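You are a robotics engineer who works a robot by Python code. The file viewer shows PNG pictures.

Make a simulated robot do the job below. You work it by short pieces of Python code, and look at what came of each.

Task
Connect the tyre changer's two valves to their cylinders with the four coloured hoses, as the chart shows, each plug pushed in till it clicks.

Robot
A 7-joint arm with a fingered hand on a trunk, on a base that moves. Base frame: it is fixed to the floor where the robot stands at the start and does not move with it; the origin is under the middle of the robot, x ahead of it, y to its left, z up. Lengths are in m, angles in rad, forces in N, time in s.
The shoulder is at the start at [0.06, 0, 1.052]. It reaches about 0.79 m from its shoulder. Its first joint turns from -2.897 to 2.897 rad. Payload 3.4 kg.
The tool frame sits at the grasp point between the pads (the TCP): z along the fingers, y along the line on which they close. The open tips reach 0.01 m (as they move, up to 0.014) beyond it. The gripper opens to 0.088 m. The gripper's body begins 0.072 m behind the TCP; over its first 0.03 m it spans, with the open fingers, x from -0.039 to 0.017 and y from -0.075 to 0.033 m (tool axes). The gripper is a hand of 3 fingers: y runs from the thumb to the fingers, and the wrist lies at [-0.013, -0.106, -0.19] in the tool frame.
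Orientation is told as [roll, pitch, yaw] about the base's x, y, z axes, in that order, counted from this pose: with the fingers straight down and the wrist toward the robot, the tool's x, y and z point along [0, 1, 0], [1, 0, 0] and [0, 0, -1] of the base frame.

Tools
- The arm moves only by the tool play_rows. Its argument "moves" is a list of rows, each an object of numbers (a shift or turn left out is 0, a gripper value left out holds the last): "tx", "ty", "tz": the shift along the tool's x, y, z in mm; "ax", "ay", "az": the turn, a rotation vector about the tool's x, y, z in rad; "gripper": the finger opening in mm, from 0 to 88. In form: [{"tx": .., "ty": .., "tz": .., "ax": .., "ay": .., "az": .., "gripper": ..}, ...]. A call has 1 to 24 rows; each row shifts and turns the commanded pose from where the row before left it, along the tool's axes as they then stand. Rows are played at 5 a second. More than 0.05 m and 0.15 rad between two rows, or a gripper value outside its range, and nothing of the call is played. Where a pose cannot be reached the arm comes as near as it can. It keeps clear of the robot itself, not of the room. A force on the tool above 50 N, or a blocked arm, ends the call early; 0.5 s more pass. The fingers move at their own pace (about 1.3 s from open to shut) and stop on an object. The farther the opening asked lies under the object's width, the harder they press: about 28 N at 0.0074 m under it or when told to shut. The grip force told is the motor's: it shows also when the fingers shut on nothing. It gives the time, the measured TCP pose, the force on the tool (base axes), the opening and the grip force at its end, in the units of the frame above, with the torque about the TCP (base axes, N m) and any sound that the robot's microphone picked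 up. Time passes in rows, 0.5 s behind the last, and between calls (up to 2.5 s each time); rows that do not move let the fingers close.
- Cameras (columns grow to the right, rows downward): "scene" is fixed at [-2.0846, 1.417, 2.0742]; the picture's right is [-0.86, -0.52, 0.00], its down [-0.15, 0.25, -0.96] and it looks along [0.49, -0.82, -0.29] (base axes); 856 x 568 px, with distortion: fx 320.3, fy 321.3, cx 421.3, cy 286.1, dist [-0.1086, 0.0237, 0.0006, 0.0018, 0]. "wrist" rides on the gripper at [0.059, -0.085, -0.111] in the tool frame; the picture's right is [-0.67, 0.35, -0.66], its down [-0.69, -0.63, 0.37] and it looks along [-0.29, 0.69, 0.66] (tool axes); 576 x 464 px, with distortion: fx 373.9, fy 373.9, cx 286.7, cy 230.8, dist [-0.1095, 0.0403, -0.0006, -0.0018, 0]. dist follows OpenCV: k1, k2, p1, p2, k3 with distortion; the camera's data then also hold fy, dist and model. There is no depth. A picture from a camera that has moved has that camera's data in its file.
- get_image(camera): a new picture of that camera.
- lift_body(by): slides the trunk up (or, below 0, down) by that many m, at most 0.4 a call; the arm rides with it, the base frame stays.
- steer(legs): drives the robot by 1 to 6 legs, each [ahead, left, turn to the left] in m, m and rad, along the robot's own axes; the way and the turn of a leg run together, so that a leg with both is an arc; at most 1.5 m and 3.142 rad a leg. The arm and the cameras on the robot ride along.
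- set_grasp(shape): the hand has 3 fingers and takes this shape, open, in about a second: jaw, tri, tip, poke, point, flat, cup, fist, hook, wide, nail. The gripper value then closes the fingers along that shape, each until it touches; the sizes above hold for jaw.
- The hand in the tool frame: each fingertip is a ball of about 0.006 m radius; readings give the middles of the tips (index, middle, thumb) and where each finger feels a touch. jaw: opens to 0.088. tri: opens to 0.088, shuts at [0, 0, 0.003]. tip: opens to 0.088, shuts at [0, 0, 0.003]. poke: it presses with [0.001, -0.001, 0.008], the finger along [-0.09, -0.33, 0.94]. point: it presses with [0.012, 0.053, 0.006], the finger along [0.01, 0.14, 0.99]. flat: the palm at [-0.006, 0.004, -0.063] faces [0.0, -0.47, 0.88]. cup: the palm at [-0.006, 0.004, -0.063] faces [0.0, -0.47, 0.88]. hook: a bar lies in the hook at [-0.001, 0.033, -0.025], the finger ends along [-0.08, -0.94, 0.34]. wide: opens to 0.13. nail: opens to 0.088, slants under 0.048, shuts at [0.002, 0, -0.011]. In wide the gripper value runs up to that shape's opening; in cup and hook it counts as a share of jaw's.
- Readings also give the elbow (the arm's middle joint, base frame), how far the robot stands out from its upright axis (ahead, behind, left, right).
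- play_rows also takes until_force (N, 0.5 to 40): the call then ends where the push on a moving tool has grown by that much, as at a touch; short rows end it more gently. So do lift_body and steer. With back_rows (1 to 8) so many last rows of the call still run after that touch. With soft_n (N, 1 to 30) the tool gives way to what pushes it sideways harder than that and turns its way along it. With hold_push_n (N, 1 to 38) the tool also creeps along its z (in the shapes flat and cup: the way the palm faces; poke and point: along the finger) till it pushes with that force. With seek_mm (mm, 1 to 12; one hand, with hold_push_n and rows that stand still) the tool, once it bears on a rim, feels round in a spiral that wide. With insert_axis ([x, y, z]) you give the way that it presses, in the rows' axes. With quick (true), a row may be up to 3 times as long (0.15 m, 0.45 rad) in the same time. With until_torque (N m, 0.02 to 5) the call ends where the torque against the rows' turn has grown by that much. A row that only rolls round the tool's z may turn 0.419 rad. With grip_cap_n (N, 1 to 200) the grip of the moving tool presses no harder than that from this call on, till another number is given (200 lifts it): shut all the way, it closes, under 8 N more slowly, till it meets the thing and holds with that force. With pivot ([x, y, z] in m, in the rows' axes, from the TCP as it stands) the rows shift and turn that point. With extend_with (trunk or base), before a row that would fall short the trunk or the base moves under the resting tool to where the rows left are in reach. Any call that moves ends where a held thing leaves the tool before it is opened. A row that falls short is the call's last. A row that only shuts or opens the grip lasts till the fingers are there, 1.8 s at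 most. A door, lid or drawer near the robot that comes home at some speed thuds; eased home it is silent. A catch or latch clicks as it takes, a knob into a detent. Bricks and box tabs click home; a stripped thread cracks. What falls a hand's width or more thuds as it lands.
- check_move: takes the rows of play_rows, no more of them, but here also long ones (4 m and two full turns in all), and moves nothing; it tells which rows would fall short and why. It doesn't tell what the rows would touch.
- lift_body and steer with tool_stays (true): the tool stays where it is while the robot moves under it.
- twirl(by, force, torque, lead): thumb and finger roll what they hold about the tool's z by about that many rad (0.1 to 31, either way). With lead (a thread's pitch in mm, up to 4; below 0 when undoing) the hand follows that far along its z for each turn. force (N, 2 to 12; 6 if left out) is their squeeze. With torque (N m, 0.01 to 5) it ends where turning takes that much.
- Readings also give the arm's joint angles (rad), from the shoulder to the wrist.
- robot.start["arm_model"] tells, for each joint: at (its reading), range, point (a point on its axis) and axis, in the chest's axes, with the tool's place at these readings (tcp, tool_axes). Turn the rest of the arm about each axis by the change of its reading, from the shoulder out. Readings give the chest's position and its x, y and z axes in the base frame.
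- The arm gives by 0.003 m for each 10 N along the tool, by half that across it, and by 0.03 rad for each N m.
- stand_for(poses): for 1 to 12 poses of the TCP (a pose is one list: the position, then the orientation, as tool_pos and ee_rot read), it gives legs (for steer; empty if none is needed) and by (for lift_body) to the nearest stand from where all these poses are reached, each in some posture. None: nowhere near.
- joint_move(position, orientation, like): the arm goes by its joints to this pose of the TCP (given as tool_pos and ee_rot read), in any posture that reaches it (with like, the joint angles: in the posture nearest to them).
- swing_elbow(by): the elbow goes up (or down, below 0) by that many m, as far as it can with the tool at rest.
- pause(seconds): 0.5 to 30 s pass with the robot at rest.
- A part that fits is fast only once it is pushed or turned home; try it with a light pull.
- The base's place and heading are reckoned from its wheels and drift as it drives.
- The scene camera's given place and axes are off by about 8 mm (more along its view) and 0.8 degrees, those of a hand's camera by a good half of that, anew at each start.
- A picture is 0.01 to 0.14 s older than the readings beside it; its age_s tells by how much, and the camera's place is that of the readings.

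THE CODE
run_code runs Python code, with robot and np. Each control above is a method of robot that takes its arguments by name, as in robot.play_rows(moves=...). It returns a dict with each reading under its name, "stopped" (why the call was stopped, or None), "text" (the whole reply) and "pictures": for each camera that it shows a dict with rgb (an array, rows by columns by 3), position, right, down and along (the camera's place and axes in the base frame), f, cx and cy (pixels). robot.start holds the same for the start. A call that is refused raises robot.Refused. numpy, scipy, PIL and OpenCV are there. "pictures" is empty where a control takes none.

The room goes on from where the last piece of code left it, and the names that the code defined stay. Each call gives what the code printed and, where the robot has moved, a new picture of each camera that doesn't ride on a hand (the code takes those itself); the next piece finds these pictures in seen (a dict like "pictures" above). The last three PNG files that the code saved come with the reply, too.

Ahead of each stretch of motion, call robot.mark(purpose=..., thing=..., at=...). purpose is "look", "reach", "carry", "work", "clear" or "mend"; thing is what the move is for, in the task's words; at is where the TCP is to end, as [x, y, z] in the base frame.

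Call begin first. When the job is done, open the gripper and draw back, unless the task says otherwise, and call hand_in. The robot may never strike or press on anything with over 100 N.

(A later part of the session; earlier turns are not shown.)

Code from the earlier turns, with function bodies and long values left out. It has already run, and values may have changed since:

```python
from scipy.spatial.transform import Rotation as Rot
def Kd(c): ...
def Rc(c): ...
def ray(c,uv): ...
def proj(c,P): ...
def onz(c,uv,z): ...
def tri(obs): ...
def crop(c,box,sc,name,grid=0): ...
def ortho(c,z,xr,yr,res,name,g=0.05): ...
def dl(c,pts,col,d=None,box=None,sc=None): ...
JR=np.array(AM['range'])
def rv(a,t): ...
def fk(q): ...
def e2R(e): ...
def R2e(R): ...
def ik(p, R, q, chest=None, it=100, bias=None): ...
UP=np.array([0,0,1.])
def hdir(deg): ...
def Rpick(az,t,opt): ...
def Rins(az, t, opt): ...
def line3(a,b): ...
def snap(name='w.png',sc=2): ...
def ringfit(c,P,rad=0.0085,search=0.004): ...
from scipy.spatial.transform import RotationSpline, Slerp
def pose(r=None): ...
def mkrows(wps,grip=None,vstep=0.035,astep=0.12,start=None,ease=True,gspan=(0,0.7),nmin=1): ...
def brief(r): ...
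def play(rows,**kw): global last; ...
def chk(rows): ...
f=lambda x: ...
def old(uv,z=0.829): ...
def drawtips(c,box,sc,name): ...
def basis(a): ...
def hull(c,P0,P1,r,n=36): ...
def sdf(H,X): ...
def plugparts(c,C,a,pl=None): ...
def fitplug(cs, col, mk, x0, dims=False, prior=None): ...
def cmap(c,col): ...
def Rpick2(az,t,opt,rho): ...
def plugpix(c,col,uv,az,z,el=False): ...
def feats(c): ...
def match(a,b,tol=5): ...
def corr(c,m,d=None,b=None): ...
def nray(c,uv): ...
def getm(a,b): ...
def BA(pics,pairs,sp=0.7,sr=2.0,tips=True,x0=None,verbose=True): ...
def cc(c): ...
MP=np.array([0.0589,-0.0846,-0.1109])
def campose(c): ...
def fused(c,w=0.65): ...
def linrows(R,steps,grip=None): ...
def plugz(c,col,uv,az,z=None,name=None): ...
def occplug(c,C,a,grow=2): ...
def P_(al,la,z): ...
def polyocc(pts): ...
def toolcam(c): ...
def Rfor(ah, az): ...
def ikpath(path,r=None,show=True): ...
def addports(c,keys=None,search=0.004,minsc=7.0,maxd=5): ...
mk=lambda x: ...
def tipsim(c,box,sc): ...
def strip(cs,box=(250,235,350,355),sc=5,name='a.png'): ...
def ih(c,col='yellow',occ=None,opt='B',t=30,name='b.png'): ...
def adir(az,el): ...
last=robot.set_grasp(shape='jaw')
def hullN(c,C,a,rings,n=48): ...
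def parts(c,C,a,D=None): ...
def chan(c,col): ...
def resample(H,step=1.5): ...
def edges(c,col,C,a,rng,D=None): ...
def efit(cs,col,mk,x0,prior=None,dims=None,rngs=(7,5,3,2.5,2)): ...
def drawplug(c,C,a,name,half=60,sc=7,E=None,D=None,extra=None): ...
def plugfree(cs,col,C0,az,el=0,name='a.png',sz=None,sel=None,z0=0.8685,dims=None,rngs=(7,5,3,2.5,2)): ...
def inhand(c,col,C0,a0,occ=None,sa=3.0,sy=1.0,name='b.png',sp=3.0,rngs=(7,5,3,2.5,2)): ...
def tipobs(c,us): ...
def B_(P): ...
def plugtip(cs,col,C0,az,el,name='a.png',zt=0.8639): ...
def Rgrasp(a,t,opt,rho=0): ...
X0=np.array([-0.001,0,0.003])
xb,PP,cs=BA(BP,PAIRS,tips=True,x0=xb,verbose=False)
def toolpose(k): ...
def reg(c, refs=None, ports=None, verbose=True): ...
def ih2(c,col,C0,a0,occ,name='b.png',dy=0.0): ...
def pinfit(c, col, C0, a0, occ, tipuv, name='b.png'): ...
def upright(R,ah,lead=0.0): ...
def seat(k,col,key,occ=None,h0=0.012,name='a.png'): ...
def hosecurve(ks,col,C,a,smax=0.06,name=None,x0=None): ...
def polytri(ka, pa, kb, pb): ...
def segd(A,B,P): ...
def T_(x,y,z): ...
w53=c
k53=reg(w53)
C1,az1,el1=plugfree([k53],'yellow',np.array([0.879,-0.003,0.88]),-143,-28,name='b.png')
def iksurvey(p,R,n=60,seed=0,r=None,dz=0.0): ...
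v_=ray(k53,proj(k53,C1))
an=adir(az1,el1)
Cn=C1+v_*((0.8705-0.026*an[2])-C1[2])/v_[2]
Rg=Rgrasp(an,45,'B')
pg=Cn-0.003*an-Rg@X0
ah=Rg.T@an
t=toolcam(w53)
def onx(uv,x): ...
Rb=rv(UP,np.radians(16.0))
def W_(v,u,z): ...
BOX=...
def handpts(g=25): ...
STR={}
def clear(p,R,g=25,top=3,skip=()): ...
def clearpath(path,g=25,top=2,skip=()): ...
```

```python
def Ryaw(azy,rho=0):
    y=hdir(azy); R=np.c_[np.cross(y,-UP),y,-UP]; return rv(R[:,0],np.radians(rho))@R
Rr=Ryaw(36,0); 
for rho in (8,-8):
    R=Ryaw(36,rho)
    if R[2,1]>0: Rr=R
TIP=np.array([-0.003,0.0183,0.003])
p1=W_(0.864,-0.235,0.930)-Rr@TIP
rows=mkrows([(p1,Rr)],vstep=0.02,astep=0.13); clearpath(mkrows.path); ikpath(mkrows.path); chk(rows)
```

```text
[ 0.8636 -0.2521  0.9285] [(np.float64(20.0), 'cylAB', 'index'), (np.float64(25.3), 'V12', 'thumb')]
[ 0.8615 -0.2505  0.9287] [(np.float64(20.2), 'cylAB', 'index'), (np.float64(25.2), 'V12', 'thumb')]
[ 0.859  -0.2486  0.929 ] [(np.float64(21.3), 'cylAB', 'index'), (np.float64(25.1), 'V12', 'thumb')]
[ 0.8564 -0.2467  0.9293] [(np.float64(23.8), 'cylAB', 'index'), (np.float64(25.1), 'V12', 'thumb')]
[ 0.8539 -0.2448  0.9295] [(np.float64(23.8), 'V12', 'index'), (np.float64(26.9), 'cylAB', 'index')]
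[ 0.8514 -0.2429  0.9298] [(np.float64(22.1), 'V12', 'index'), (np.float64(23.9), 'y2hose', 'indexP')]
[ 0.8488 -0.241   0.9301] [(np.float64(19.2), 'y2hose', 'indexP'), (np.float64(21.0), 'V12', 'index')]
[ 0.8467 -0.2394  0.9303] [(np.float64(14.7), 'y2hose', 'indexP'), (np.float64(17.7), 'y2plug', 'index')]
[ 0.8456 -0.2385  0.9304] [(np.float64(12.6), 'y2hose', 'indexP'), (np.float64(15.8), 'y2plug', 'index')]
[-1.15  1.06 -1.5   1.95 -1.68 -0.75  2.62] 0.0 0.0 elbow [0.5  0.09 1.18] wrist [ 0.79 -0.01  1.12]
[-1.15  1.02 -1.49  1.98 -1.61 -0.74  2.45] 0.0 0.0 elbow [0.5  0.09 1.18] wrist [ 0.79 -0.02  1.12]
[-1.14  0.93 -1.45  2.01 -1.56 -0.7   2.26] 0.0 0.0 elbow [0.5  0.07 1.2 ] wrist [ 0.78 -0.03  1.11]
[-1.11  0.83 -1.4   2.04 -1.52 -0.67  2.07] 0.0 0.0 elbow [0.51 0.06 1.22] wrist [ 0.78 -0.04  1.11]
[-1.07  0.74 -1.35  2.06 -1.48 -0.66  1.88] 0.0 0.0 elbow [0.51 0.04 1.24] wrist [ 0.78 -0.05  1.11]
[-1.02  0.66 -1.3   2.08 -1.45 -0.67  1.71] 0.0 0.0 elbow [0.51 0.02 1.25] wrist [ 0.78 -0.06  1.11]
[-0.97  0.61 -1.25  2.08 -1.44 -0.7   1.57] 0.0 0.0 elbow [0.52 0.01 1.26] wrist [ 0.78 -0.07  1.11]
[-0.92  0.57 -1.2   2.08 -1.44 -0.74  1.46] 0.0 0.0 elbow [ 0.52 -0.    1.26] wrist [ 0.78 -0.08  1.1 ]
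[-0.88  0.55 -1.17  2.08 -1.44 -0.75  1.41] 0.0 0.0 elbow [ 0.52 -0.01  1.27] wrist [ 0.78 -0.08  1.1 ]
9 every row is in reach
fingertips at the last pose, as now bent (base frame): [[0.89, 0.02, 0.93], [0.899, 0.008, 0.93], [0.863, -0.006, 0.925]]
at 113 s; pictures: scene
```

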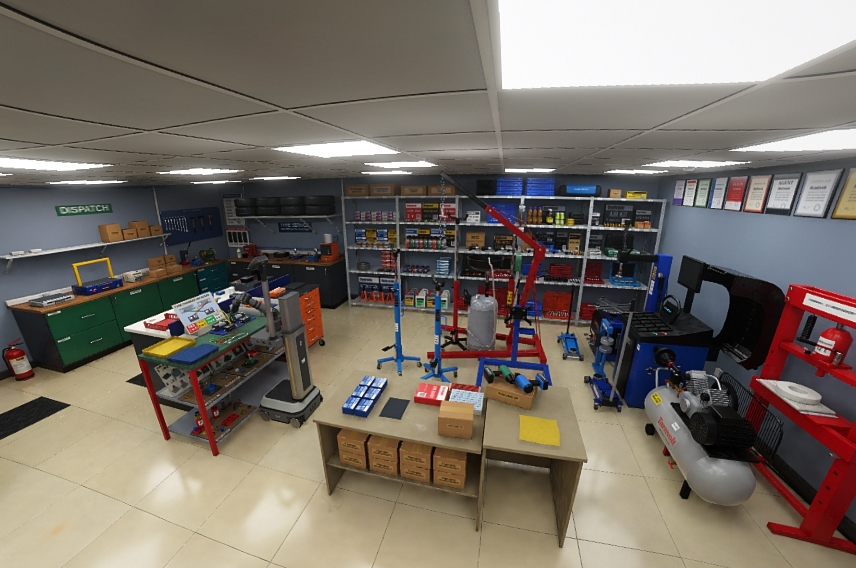

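```python
robot.mark(purpose='mend',thing='yellow hose plug',at=p1.tolist())
play(rows,until_force=4)
w54=snap(); addports(w54,['p3','p4','B','p1']); k54=reg(w54)
C1,az1,el1=plugfree([k53,k54],'yellow',Cn,-140,-32,name='b.png'); print(B_(C1),(C1+0.026*adir(az1,el1)))
```

```text
stopped None
time_s 115.1
tool_pos [0.8783, 0.0039, 0.9308]
ee_rot [-0.002, -0.144, 0.628]
contact_force [-0.5, -0.4, 0.4]
moment [0.02, -0.03, 0.01]
finger_gap 0.0245
grasp_force 0.0
fingertips [[0.0045, 0.0183, 0.0033], [-0.0108, 0.0182, 0.0027], [0.0003, -0.0189, 0.0023]]
joint angles [-0.66, 0.377, -0.885, 2.087, -1.555, -0.581, 1.381]
elbow [0.5267, -0.0517, 1.2858]
   joints allow a turn about the tool's z of: [0.524, -5.585]
   robot x, y, heading: [0.3829, -0.1507, 0.276]
   chest position: [0.3784, -0.1466, 1.0515]
B [297.5 169.4] [-49.6 -46.5] -0.0 13.1 False
p1 [150.9 149.3] [ 1.9 -3.5] 8.97 10.1 True
reg [-0.9 -1.  -0.7 -0.2  2.2 -1.4] [34, 40, 23] 1 tool [0.8783 0.0032 0.9315] read [0.8783 0.0039 0.9308]
plug [ 8.776e-01 -5.000e-04  8.832e-01] az -138.4 el -33.6 err 0.37 []
[ 0.8434 -0.2424  0.8832] [ 0.86137729 -0.01490205  0.8687681 ]
at 115 s; pictures: scene, w.png, b.png
```

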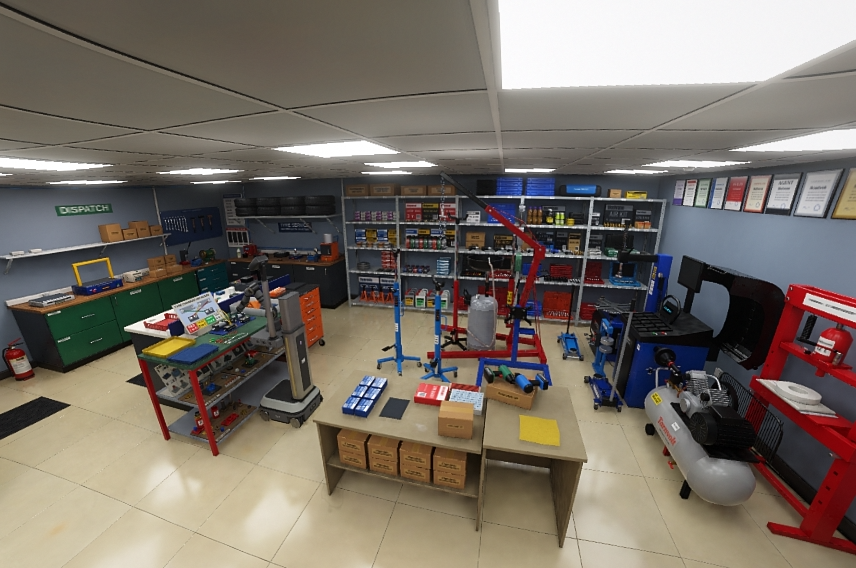

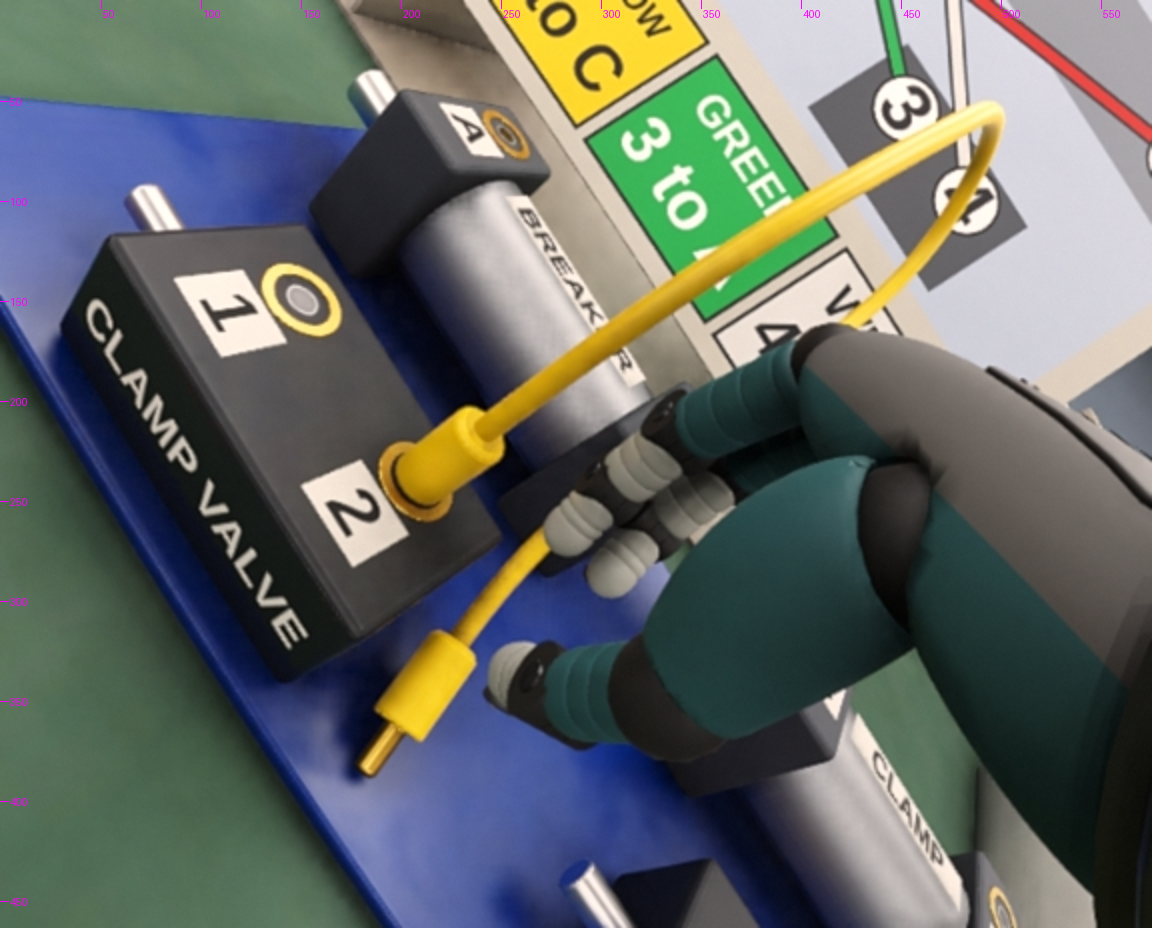

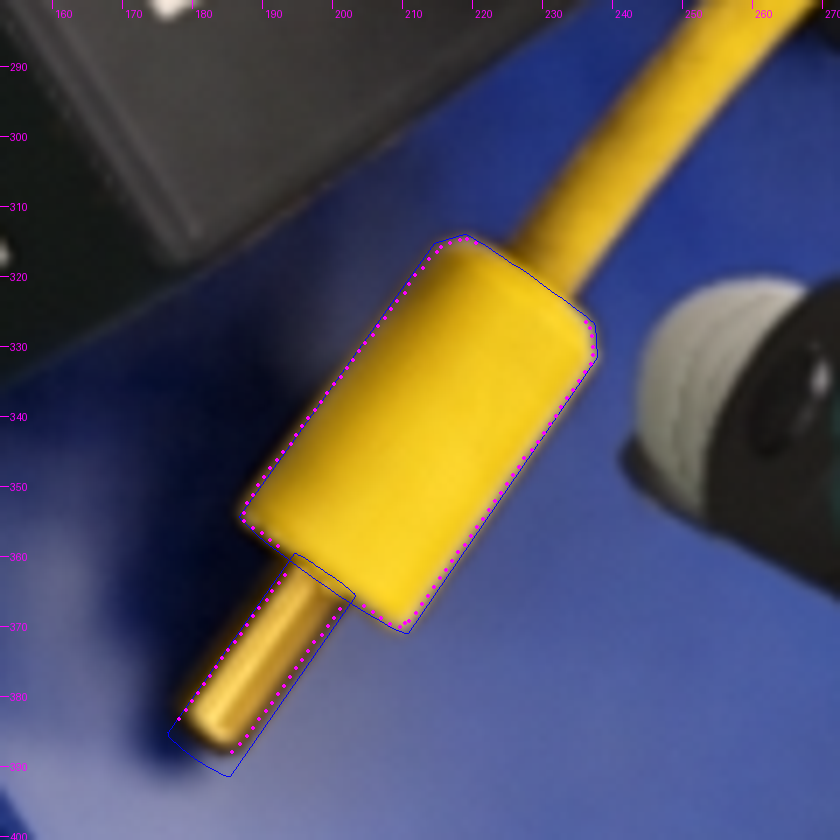

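```python
Hs=polytri(k54,[(232,319),(243,302),(255,286),(270,270)],k53,[(200.5,342),(203,305),(207,275),(213,248),(222,222),(232,195),(245,165)])
for P in Hs: print(B_(P))
print('first strand')
H1=polytri(k53,[(165,278),(195,245),(225,205),(255,160),(285,112),(315,62),(345,10)],k54,[(243,213),(275,190),(310,165),(350,138),(400,106),(450,75),(480,58),(495,54)])
for P in H1: print(B_(P))
print('second strand')
H2=polytri(k54,[(425,160),(450,138),(475,105),(490,78)],k53,[(222,222),(232,195),(245,165),(262,122),(280,88),(300,48),(323,0)])
for P in H2: print(B_(P))
```

```text
[ 0.8563 -0.239   0.8885]
[ 0.862  -0.2348  0.8957]
[ 0.8695 -0.2314  0.9016]
[ 0.8809 -0.2292  0.9064]
first strand
[ 0.8547 -0.1998  0.9392]
[ 0.8587 -0.1997  0.9577]
[ 0.864  -0.1993  0.973 ]
[ 0.8708 -0.1992  0.9853]
[ 0.8782 -0.199   0.9965]
[ 0.8861 -0.1989  1.0069]
[ 0.8945 -0.1988  1.0173]
second strand
[ 0.9888 -0.2268  0.9817]
[ 0.9561 -0.2185  1.0005]
[ 0.9122 -0.2071  1.0182]
[ 0.8885 -0.2004  1.0269]
at 115 s; pictures: none, as the robot has not moved
```

```python
g=44; TIP=np.array([-0.003,0.0183+(g-24.5)/2e3,0.003])
wp=[(W_(*q)-Rr@TIP,Rr) for q in [(0.871,-0.2345,0.9125),(0.862,-0.240,0.901),(0.850,-0.246,0.891),(0.816,-0.260,0.8845)]]
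rows=mkrows(wp,grip=g,vstep=0.009,gspan=(0,1)); clearpath(mkrows.path,g)
robot.mark(purpose='mend',thing='yellow hose plug',at=wp[-1][0].tolist())
play(rows,until_force=4)
w55=snap()
```

```text
[ 0.8453 -0.2385  0.9266] [(np.float64(11.7), 'y2hose', 'indexP'), (np.float64(15.8), 'y2plug', 'index')]
[ 0.8447 -0.2395  0.9194] [(np.float64(10.2), 'V12', 'index'), (np.float64(12.3), 'y2hose', 'indexP')]
[ 0.8435 -0.2413  0.9117] [(np.float64(3.8), 'V12', 'index'), (np.float64(13.8), 'y2hose', 'indexP')]
[ 0.8396 -0.244   0.9052] [(np.float64(2.3), 'V12', 'index'), (np.float64(15.6), 'y2hose', 'indexP')]
[ 0.8338 -0.2472  0.8994] [(np.float64(3.7), 'V12', 'index'), (np.float64(14.8), 'y2plug', 'indexP')]
[ 0.828  -0.2502  0.8936] [(np.float64(4.7), 'V12', 'index'), (np.float64(14.5), 'plate', 'thumb')]
[ 0.8216 -0.2532  0.8897] [(np.float64(6.5), 'V12', 'index'), (np.float64(14.5), 'plate', 'thumb')]
[ 0.8147 -0.2563  0.8875] [(np.float64(8.5), 'V12', 'index'), (np.float64(13.5), 'table', 'thumb')]
[ 0.8073 -0.2595  0.8856] [(np.float64(11.1), 'V12', 'index'), (np.float64(11.6), 'table', 'thumb')]
[ 0.7994 -0.2626  0.8843] [(np.float64(10.3), 'table', 'thumb'), (np.float64(11.2), 'plate', 'index')]
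[ 0.7924 -0.2654  0.8837] [(np.float64(9.7), 'table', 'thumb'), (np.float64(10.6), 'plate', 'index')]
[ 0.7885 -0.2668  0.8836] [(np.float64(9.6), 'table', 'thumb'), (np.float64(10.5), 'plate', 'index')]
stopped None
time_s 119.3
tool_pos [0.8308, -0.0385, 0.8819]
ee_rot [0.001, -0.136, 0.627]
contact_force [-0.4, 0.4, -0.5]
moment [-0.01, -0.01, -0.02]
finger_gap 0.0433
grasp_force 0.0
fingertips [[0.0056, 0.0279, 0.0034], [-0.0104, 0.0275, 0.0031], [0.0007, -0.0288, 0.0019]]
joint angles [-0.574, 0.368, -0.878, 2.311, -1.306, -0.656, 0.99]
elbow [0.5325, -0.0608, 1.2857]
   joints allow a turn about the tool's z of: [4.189, -5.411]
   robot x, y, heading: [0.3829, -0.1507, 0.276]
   chest position: [0.3783, -0.1467, 1.0515]
at 119 s; pictures: scene, w.png
```

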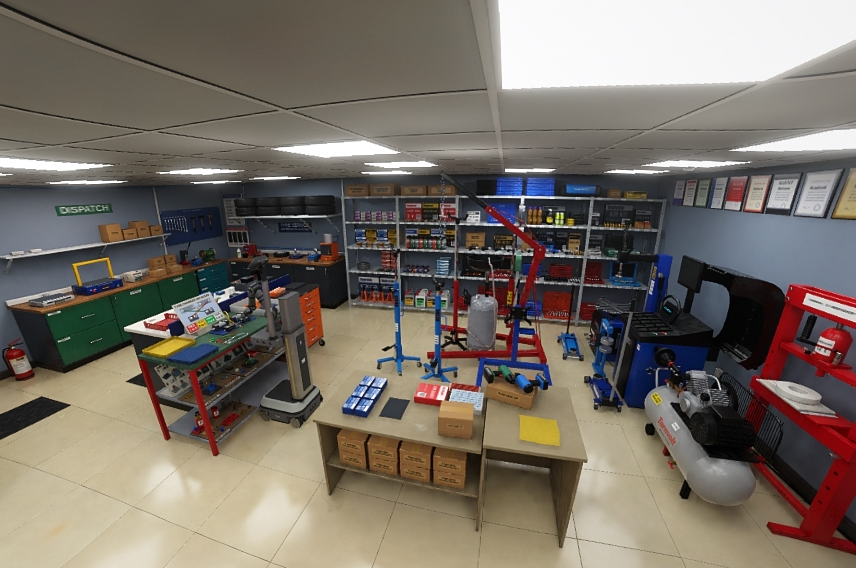

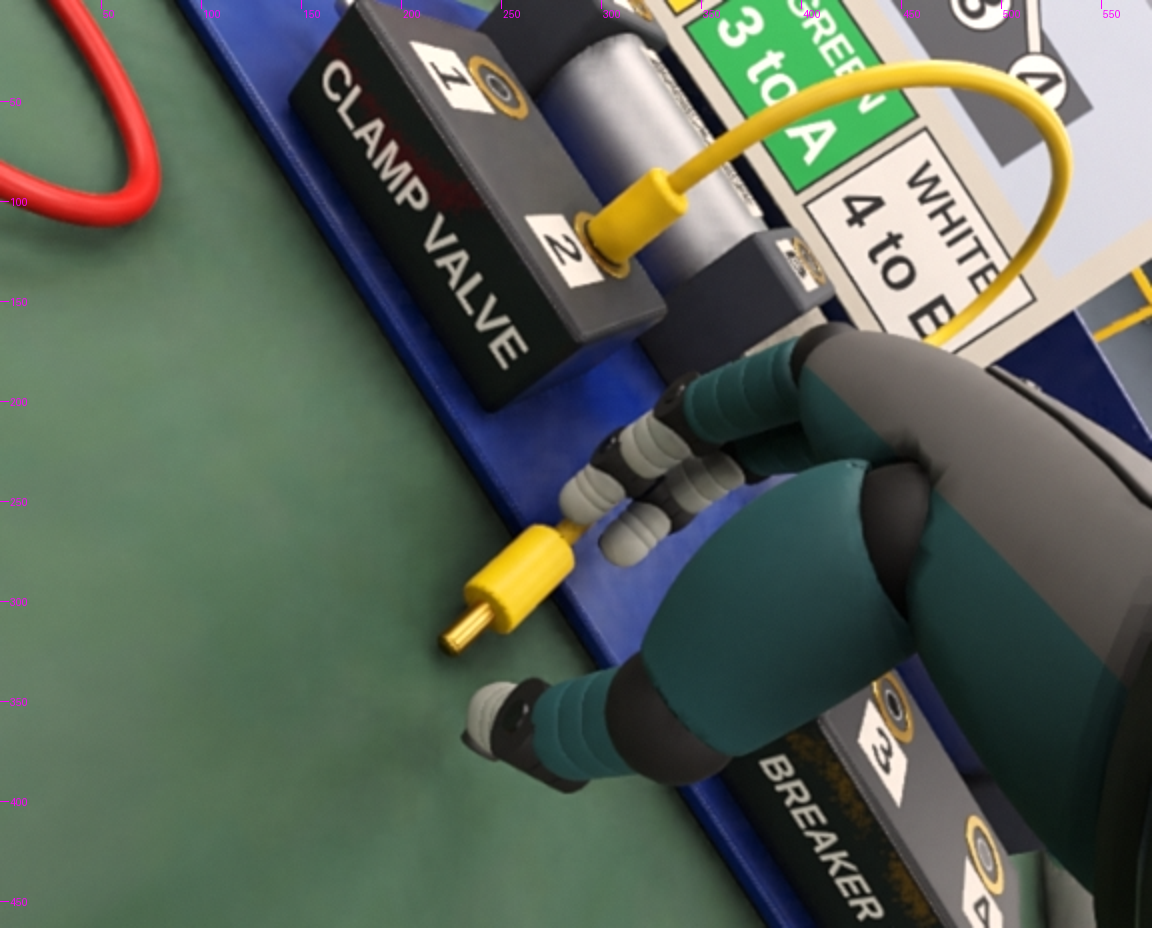

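```python
addports(w55,['p1','p3','p4']); k55=reg(w55)
C1,az1,el1=plugtip([k55],'yellow',onz(k55,(260,289),0.873),-150,-18,name='b.png')
a_=adir(az1,-24); Cg=C1+[0,0,0.003]; Rg=Rgrasp(a_,45,'A'); pg=Cg-0.003*a_-Rg@X0
p0,R0=pose(); Rm=Slerp([0,1],Rot.from_matrix([R0,Rg]))
wp=[(p0+[0,0,0.02],R0),(pg-0.042*Rg[:,2],Rg)]
rows=mkrows(wp,grip=26,vstep=0.02,astep=0.13,gspan=(0.3,1)); clearpath(mkrows.path,35); ikpath(mkrows.path[::2]); print(clear(pg,Rg,26)); print(robot.check_move(moves=rows)['text'])
```

```text
p1 [248.9  43.3] [ 0.1 -0.1] 8.81 9.1 True
p3 [446.7 353. ] [-0.2 -0.8] 8.46 7.7 True
p4 [492.  426.6] [-0.6 -2.1] 8.82 8.3 True
reg [-0.8 -0.5  0.4 -1.1  1.5 -0. ] [103, 20, 12, 82] 3 tool [ 0.8316 -0.0397  0.8833] read [ 0.8308 -0.0385  0.8819]
plug [ 0.8379 -0.0301  0.87  ] [ 0.7971 -0.2599  0.87  ] az -157.9 el -13.5 err 0.195
[ 0.788  -0.266   0.8922] [(np.float64(18.4), 'plate', 'middle'), (np.float64(19.0), 'table', 'thumb')]
[ 0.788  -0.266   0.9026] [(np.float64(22.9), 'V12', 'index'), (np.float64(28.6), 'plate', 'middle')]
[ 0.7883 -0.2659  0.9054] [(np.float64(21.3), 'V12', 'index'), (np.float64(30.5), 'plate', 'middle')]
[ 0.7891 -0.2657  0.9079] [(np.float64(19.9), 'V12', 'index'), (np.float64(32.0), 'plate', 'middle')]
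[ 0.7902 -0.2653  0.91  ] [(np.float64(18.8), 'V12', 'index'), (np.float64(33.3), 'plate', 'middle')]
[ 0.7918 -0.2649  0.9117] [(np.float64(18.0), 'V12', 'index'), (np.float64(34.2), 'plate', 'middle')]
[ 0.7938 -0.2643  0.9131] [(np.float64(17.5), 'V12', 'index'), (np.float64(33.0), 'y2plug', 'middle')]
[ 0.7962 -0.2636  0.9142] [(np.float64(17.1), 'V12', 'index'), (np.float64(29.5), 'y2plug', 'middle')]
[ 0.7989 -0.2628  0.9151] [(np.float64(15.6), 'V12', 'middle'), (np.float64(26.2), 'y2plug', 'middle')]
[ 0.8021 -0.2618  0.9157] [(np.float64(13.2), 'V12', 'middle'), (np.float64(23.4), 'y2plug', 'middle')]
[ 0.8056 -0.2608  0.9162] [(np.float64(10.7), 'V12', 'middle'), (np.float64(21.0), 'y2plug', 'middle')]
[ 0.8094 -0.2597  0.9164] [(np.float64(8.5), 'V12', 'middle'), (np.float64(19.0), 'y2plug', 'middle')]
[ 0.813  -0.2586  0.9165] [(np.float64(7.0), 'V12', 'middle'), (np.float64(17.6), 'y2plug', 'middle')]
[ 0.815  -0.258   0.9165] [(np.float64(6.3), 'V12', 'middle'), (np.float64(16.9), 'y2plug', 'middle')]
[-0.58  0.32 -0.88  2.31 -1.36 -0.63  1.03] 0.0 0.0 elbow [ 0.52 -0.07  1.29] wrist [ 0.73 -0.13  1.07]
[-0.55  0.34 -0.9   2.22 -1.62 -0.75  1.17] 0.0 0.0 elbow [ 0.53 -0.07  1.29] wrist [ 0.75 -0.14  1.08]
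[-0.49  0.49 -0.92  2.04 -1.78 -1.03  1.21] 0.0 0.0 elbow [ 0.56 -0.05  1.27] wrist [ 0.79 -0.15  1.09]
[-0.41  0.63 -0.9   1.84 -1.88 -1.28  1.19] 0.0 0.0 elbow [ 0.59 -0.04  1.25] wrist [ 0.84 -0.15  1.1 ]
[-0.3   0.75 -0.82  1.61 -1.99 -1.48  1.17] 0.0 0.0 elbow [ 0.61 -0.05  1.23] wrist [ 0.88 -0.14  1.1 ]
[-0.19  0.86 -0.71  1.35 -2.1  -1.65  1.16] 0.0 0.0 elbow [ 0.64 -0.05  1.2 ] wrist [ 0.92 -0.12  1.1 ]
[-0.1   0.99 -0.61  1.08 -2.2  -1.81  1.15] 0.0 0.0 elbow [ 0.66 -0.06  1.17] wrist [ 0.96 -0.1   1.09]
[(np.float64(-7.4), 'V12', 'middleP'), (np.float64(-2.6), 'plate', 'middle'), (np.float64(3.2), 'table', 'middle')]
every row is in reach
fingertips at the last pose, as now bent (base frame): [[0.839, 0.001, 0.917], [0.852, 0.006, 0.911], [0.865, -0.05, 0.916]]
at 119 s; pictures: scene, b.png
```

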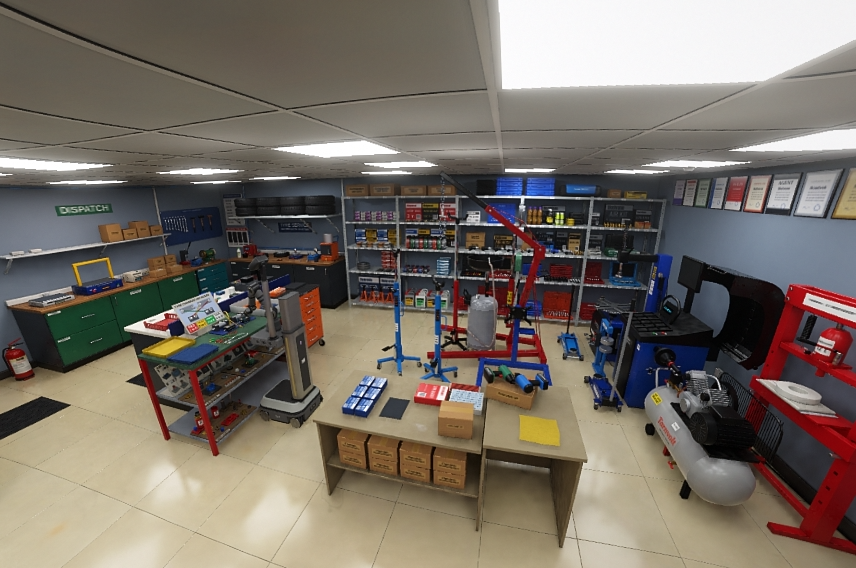

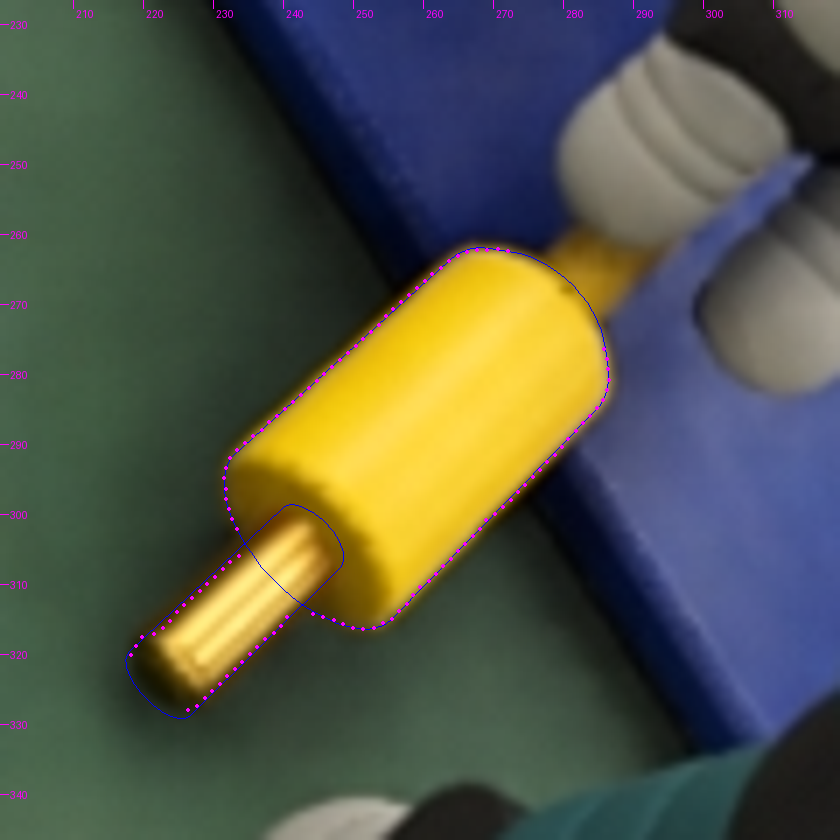

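```python
p0,R0=pose(); p0=toolpose(k55)[0]
d=W_(-0.013,-0.020,-0.001)
rows=linrows(R0,[d*0.2,d*0.3,d*0.3,d*0.2,[0,0,0.004],[0,0,0.008],[0,0,0.010],[0,0,0.005]])
robot.mark(purpose='mend',thing='yellow hose plug',at=(p0+d+[0,0,0.027]).tolist())
play(rows,until_force=4)
w56=snap(); addports(w56,['p1','p3','p4']); k56=reg(w56)
```

```text
stopped None
time_s 121.9
tool_pos [0.8245, -0.0622, 0.9088]
ee_rot [0.001, -0.135, 0.627]
contact_force [-0.2, 0.2, -0.8]
moment [0.0, -0.01, 0.03]
finger_gap 0.0433
grasp_force 0.0
fingertips [[0.0056, 0.0279, 0.0034], [-0.0104, 0.0275, 0.0031], [0.0007, -0.0288, 0.0019]]
joint angles [-0.592, 0.248, -0.972, 2.33, -1.501, -0.641, 1.082]
elbow [0.5132, -0.0879, 1.3002]
   joints allow a turn about the tool's z of: [0.524, -5.411]
   robot x, y, heading: [0.3829, -0.1507, 0.276]
   chest position: [0.3786, -0.1471, 1.0522]
p1 [215.1  48.4] [-1.1 -2.4] 8.81 9.6 True
p3 [393.7 335.2] [0.4 8.1] 8.5 1.7 False
p4 [434.8 392.5] [-1.1 -3.3] 8.86 9.1 True
reg [-0.2 -1.5  0.2 -1.1  1.  -1.1] [294, 91, 26, 19] 2 tool [ 0.8248 -0.0634  0.9095] read [ 0.8245 -0.0622  0.9088]
at 122 s; pictures: scene, w.png
```

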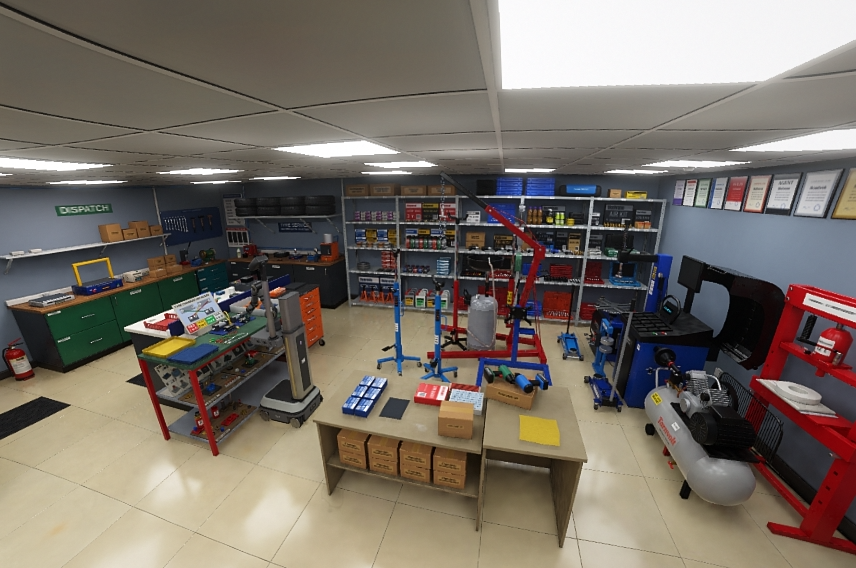

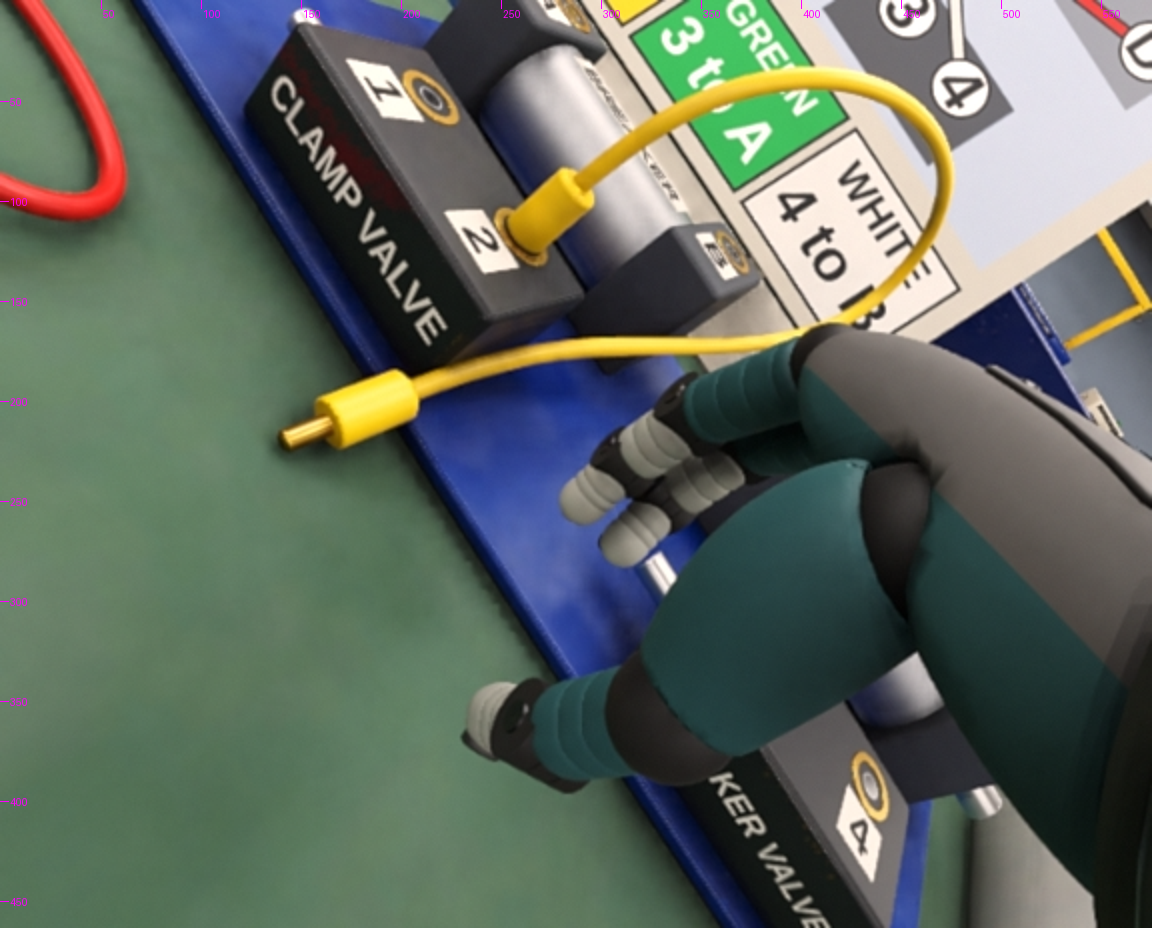

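```python
C1,az1,el1=plugtip([k56],'yellow',onz(k56,(183,204),0.873),-185,-20,name='b.png')
C2,az2,el2=plugfree([k56],'yellow',C1,az1,el1,name='a.png'); print(B_(C2))
a_=adir(az1,el1)
for opt in 'AB':
  for te in (35,45):
    for rho in (-15,0,15):
        R=Rgrasp(a_,te,opt,rho); p=C1-0.003*a_-R@X0; print(opt,te,rho,clear(p,R,24,4))
```

```text
plug [0.8288 0.0038 0.8706] [ 0.7977 -0.2248  0.8706] az -166.9 el -15.0 err 0.196
plug [0.8279 0.0032 0.8718] az -164.3 el -5.4 err 0.295 []
[ 0.7967 -0.2252  0.8718]
A 35 -15 [(np.float64(-16.4), 'V12', 'middleP'), (np.float64(-13.0), 'y2plug', 'palm'), (np.float64(-11.4), 'y2hose', 'palm'), (np.float64(-8.8), 'plate', 'middle')]
A 35 0 [(np.float64(-13.5), 'V12', 'middleP'), (np.float64(-6.0), 'plate', 'middle'), (np.float64(-2.8), 'y2plug', 'palm'), (np.float64(-1.2), 'y2hose', 'palm')]
A 35 15 [(np.float64(-7.4), 'V12', 'middle'), (np.float64(-1.3), 'plate', 'middle'), (np.float64(-0.0), 'table', 'thumb'), (np.float64(9.2), 'y2plug', 'palm')]
A 45 -15 [(np.float64(-23.9), 'y2plug', 'palm'), (np.float64(-21.4), 'y2hose', 'palm'), (np.float64(-20.8), 'V12', 'middleP'), (np.float64(-9.2), 'plate', 'middle')]
A 45 0 [(np.float64(-17.9), 'V12', 'middleP'), (np.float64(-11.4), 'y2plug', 'palm'), (np.float64(-8.8), 'y2hose', 'palm'), (np.float64(-7.0), 'plate', 'middle')]
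A 45 15 [(np.float64(-10.5), 'V12', 'middle'), (np.float64(-2.8), 'plate', 'middle'), (np.float64(0.0), 'table', 'thumb'), (np.float64(1.0), 'y2plug', 'palm')]
B 35 -15 [(np.float64(-5.6), 'plate', 'index'), (np.float64(-2.4), 'table', 'index'), (np.float64(-2.0), 'V12', 'thumb'), (np.float64(12.4), 'y2hose', 'wrist')]
B 35 0 [(np.float64(-6.9), 'V12', 'thenar'), (np.float64(-1.6), 'plate', 'index'), (np.float64(2.0), 'table', 'index'), (np.float64(5.9), 'y2hose', 'palm')]
B 35 15 [(np.float64(-14.0), 'V12', 'thenar'), (np.float64(-10.1), 'cylAB', 'cam'), (np.float64(-2.1), 'plate', 'thumb'), (np.float64(-0.7), 'table', 'thumb')]
B 45 -15 [(np.float64(-11.4), 'y2hose', 'wrist'), (np.float64(-6.7), 'V12', 'thumb'), (np.float64(-6.0), 'plate', 'index'), (np.float64(-3.3), 'table', 'index')]
B 45 0 [(np.float64(-13.7), 'y2hose', 'palm'), (np.float64(-12.1), 'V12', 'thumb'), (np.float64(-4.0), 'cylAB', 'cam'), (np.float64(-2.3), 'y2plug', 'thenar')]
B 45 15 [(np.float64(-28.2), 'cylAB', 'cam'), (np.float64(-19.0), 'V12', 'thenar'), (np.float64(-12.4), 'y2hose', 'palm'), (np.float64(-7.9), 'y2plug', 'thenar')]
at 122 s; pictures: b.png, a.png
```

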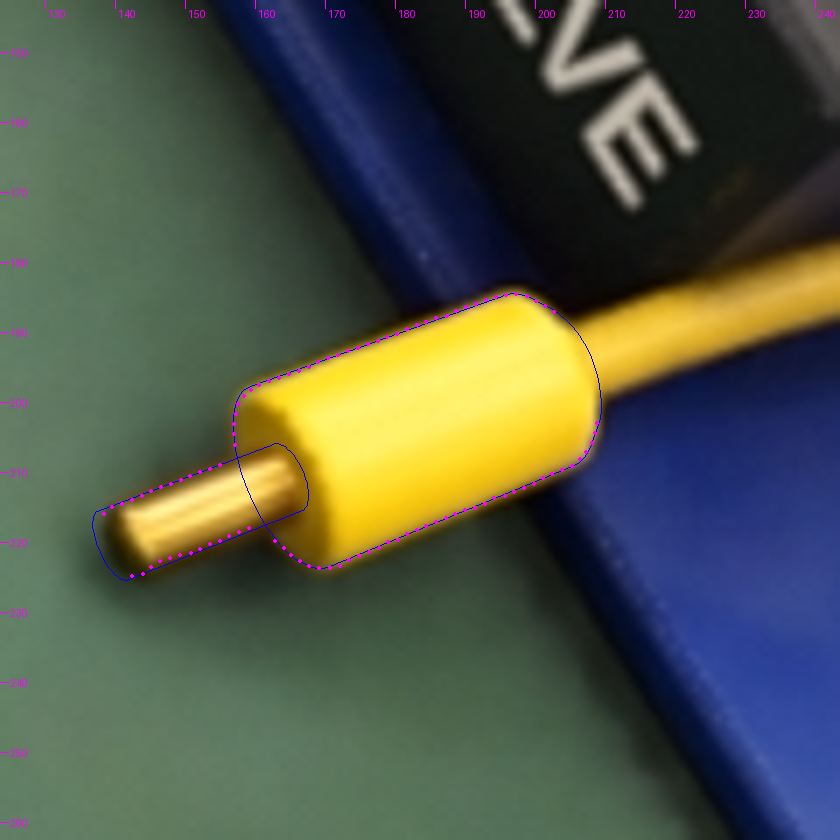

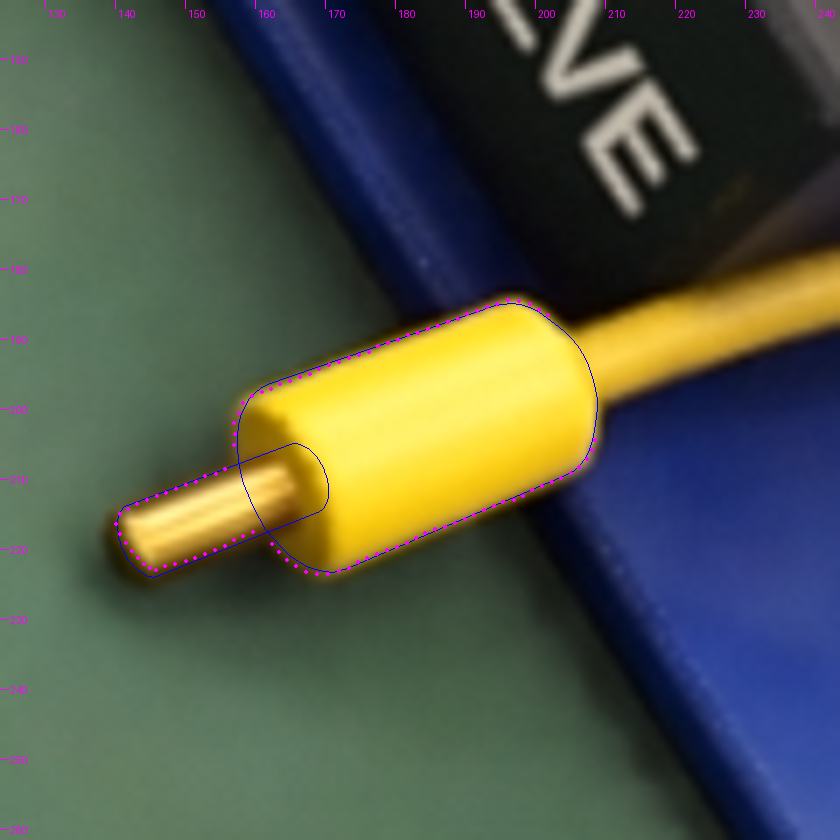

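```python
STR['y2hose']=(np.r_[[PP['p2']+[0,0,0.025]],H1],0.003)
for u in (-0.255,-0.262,-0.268,-0.274):
  for azb in (-175,-165):
    for te,rho in ((45,0),(45,6),(40,0)):
        a_=adir(azb+16,-15); R=Rgrasp(a_,te,'A',rho); Cc=W_(0.7975,u,0.8706); p=Cc-R@(X0+[0,0.0065,0])
        print(u,azb,te,rho,[(float(x[0]),)+x[1:] for x in clear(p,R,24,4)])
# upright entry
a_=adir(-166.9,-15); R=Rgrasp(a_,17,'A'); p=C1+0.003*a_-R@X0; print(clear(p,R,30,4))
```

```text
-0.255 -175 45 0 [(-7.1, 'V12', 'middleP'), (-3.7, 'plate', 'middle'), (-1.8, 'table', 'middle'), (13.3, 'sp34', 'thenar')]
-0.255 -175 45 6 [(-5.2, 'V12', 'middleP'), (-2.2, 'plate', 'middle'), (-0.6, 'table', 'middle'), (9.2, 'sp34', 'thenar')]
-0.255 -175 40 0 [(-6.9, 'V12', 'middleP'), (-3.0, 'plate', 'middle'), (-1.0, 'table', 'middle'), (16.5, 'sp34', 'thenar')]
-0.255 -165 45 0 [(-9.3, 'V12', 'middleP'), (-1.8, 'table', 'middle'), (-1.1, 'plate', 'middle'), (9.4, 'y2plug', 'palm')]
-0.255 -165 45 6 [(-6.8, 'V12', 'middleP'), (-1.6, 'plate', 'thumb'), (-0.6, 'table', 'middle'), (7.1, 'sp34', 'thenar')]
-0.255 -165 40 0 [(-7.1, 'V12', 'middleP'), (-1.0, 'table', 'middle'), (-0.7, 'plate', 'middle'), (13.5, 'y2plug', 'palm')]
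-0.262 -175 45 0 [(-3.7, 'plate', 'middle'), (-1.8, 'table', 'middle'), (-1.5, 'V12', 'middle'), (11.3, 'sp34', 'thenar')]
-0.262 -175 45 6 [(-2.2, 'plate', 'middle'), (-0.6, 'table', 'middle'), (0.0, 'V12', 'middle'), (7.8, 'sp34', 'thenar')]
-0.262 -175 40 0 [(-3.0, 'plate', 'middle'), (-1.0, 'table', 'middle'), (-0.6, 'V12', 'middle'), (12.5, 'V34', 'thenar')]
-0.262 -165 45 0 [(-2.3, 'V12', 'middleP'), (-1.8, 'table', 'middle'), (-1.1, 'plate', 'middle'), (8.2, 'sp34', 'thenar')]
-0.262 -165 45 6 [(-1.6, 'plate', 'thumb'), (-0.6, 'table', 'middle'), (-0.3, 'V12', 'middleP'), (3.5, 'sp34', 'thenar')]
-0.262 -165 40 0 [(-1.4, 'V12', 'middleP'), (-1.0, 'table', 'middle'), (-0.7, 'plate', 'middle'), (11.0, 'sp34', 'thenar')]
-0.268 -175 45 0 [(-3.7, 'plate', 'middle'), (-1.8, 'table', 'middle'), (4.2, 'V12', 'middle'), (6.6, 'V34', 'thenar')]
-0.268 -175 45 6 [(-2.2, 'plate', 'middle'), (-0.6, 'table', 'middle'), (3.7, 'V34', 'thenar'), (5.7, 'V12', 'middle')]
-0.268 -175 40 0 [(-3.0, 'plate', 'middle'), (-1.0, 'table', 'middle'), (4.8, 'V12', 'middle'), (6.5, 'V34', 'thenar')]
-0.268 -165 45 0 [(-1.8, 'table', 'middle'), (-1.1, 'plate', 'middle'), (3.2, 'V12', 'middleP'), (6.7, 'sp34', 'thenar')]
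-0.268 -165 45 6 [(-1.6, 'plate', 'thumb'), (-0.6, 'table', 'middle'), (2.4, 'sp34', 'thenar'), (5.1, 'V12', 'middleP')]
-0.268 -165 40 0 [(-1.0, 'table', 'middle'), (-0.7, 'plate', 'middle'), (4.5, 'V12', 'middleP'), (9.9, 'sp34', 'thenar')]
-0.274 -175 45 0 [(-3.7, 'plate', 'middle'), (-1.8, 'table', 'middle'), (0.6, 'V34', 'thenar'), (10.1, 'V12', 'middle')]
-0.274 -175 45 6 [(-2.3, 'V34', 'thenar'), (-2.2, 'plate', 'middle'), (-0.6, 'table', 'middle'), (7.7, 'sp34', 'thenar')]
-0.274 -175 40 0 [(-3.0, 'plate', 'middle'), (-1.0, 'table', 'middle'), (0.7, 'V34', 'thenar'), (10.5, 'V12', 'middle')]
-0.274 -165 45 0 [(-1.8, 'table', 'middle'), (-1.1, 'plate', 'middle'), (5.1, 'V34', 'thenar'), (6.5, 'sp34', 'thenar')]
-0.274 -165 45 6 [(-1.6, 'plate', 'thumb'), (-0.6, 'table', 'middle'), (2.4, 'sp34', 'thenar'), (2.5, 'V34', 'thenar')]
-0.274 -165 40 0 [(-1.0, 'table', 'middle'), (-0.7, 'plate', 'middle'), (4.6, 'V34', 'thenar'), (9.8, 'sp34', 'thenar')]
[(np.float64(-2.4), 'plate', 'middle'), (np.float64(1.6), 'V12', 'middleP'), (np.float64(2.0), 'table', 'middle'), (np.float64(21.1), 'y2hose', 'palm')]
at 122 s; pictures: none, as the robot has not moved
```

```python
Re=Rpick(-166,0,'A'); a_=adir(-166.9,-15)
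pe=C1+0.007*hdir(-166.9)-Re@X0; pe[2]=0.8742
wp=[(pe+[0,0,0.026],Re)]
rows=mkrows(wp,grip=28,vstep=0.02,astep=0.13,gspan=(0.1,1)); clearpath(mkrows.path[::2],35); print(clear(pe,Re,28,4))
robot.mark(purpose='reach',thing='yellow hose plug',at=pe.tolist())
play(rows,until_force=4)
w57=snap(); addports(w57,['p1','B','A']); k57=reg(w57)
C1,az1,el1=plugfree([k56,k57],'yellow',C1,az1,el1,name='b.png'); print(B_(C1),C1+0.026*adir(az1,el1))
```

```text
[ 0.776  -0.2844  0.9084] [(np.float64(34.9), 'V34', 'middle'), (np.float64(35.1), 'plate', 'middle')]
[ 0.7785 -0.2735  0.9069] [(np.float64(29.3), 'V12', 'index'), (np.float64(32.9), 'plate', 'middle')]
[ 0.7812 -0.2616  0.9053] [(np.float64(19.4), 'V12', 'index'), (np.float64(30.6), 'plate', 'middle')]
[ 0.7839 -0.2498  0.9037] [(np.float64(7.5), 'V12', 'middle'), (np.float64(28.4), 'plate', 'middle')]
[ 0.7866 -0.238   0.9021] [(np.float64(6.5), 'V12', 'middle'), (np.float64(26.3), 'plate', 'middle')]
[ 0.7891 -0.2271  0.9006] [(np.float64(8.9), 'V12', 'middle'), (np.float64(24.6), 'plate', 'middle')]
[(np.float64(2.4), 'plate', 'middle'), (np.float64(3.7), 'table', 'index'), (np.float64(7.4), 'V12', 'middleP'), (np.float64(27.8), 'y2hose', 'palm')]
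stopped None
time_s 125.2
tool_pos [0.8209, 0.0032, 0.9017]
ee_rot [0.001, 0.0, 1.819]
contact_force [-0.9, -0.9, 0.5]
moment [-0.01, 0.0, -0.01]
finger_gap 0.0295
grasp_force 0.0
fingertips [[0.0051, 0.0197, 0.0029], [-0.0096, 0.0204, 0.0033], [0.0008, -0.0213, 0.0017]]
joint angles [-0.396, 0.667, -0.756, 1.723, -2.046, -1.374, 0.81]
elbow [0.5923, -0.0389, 1.2396]
   joints allow a turn about the tool's z of: [2.094, -4.363]
   robot x, y, heading: [0.3829, -0.1507, 0.276]
   chest position: [0.3789, -0.1469, 1.0522]
p1 [392.7 266. ] [-5.3 -1.9] 8.5 1.7 False
A [504.1 308.2] [-2.7 -1. ] 8.5 1.7 False
reg [-0.3 -0.2 -0.2 -0.8  0.6  0.5] [] 0 tool [0.8214 0.0035 0.902 ] read [0.8209 0.0032 0.9017]
plug [0.8264 0.0011 0.8783] az -167.3 el -16.7 err 0.428 []
[ 0.7946 -0.2267  0.8783] [ 0.80205933 -0.00440663  0.87086229]
at 125 s; pictures: scene, w.png, b.png
```

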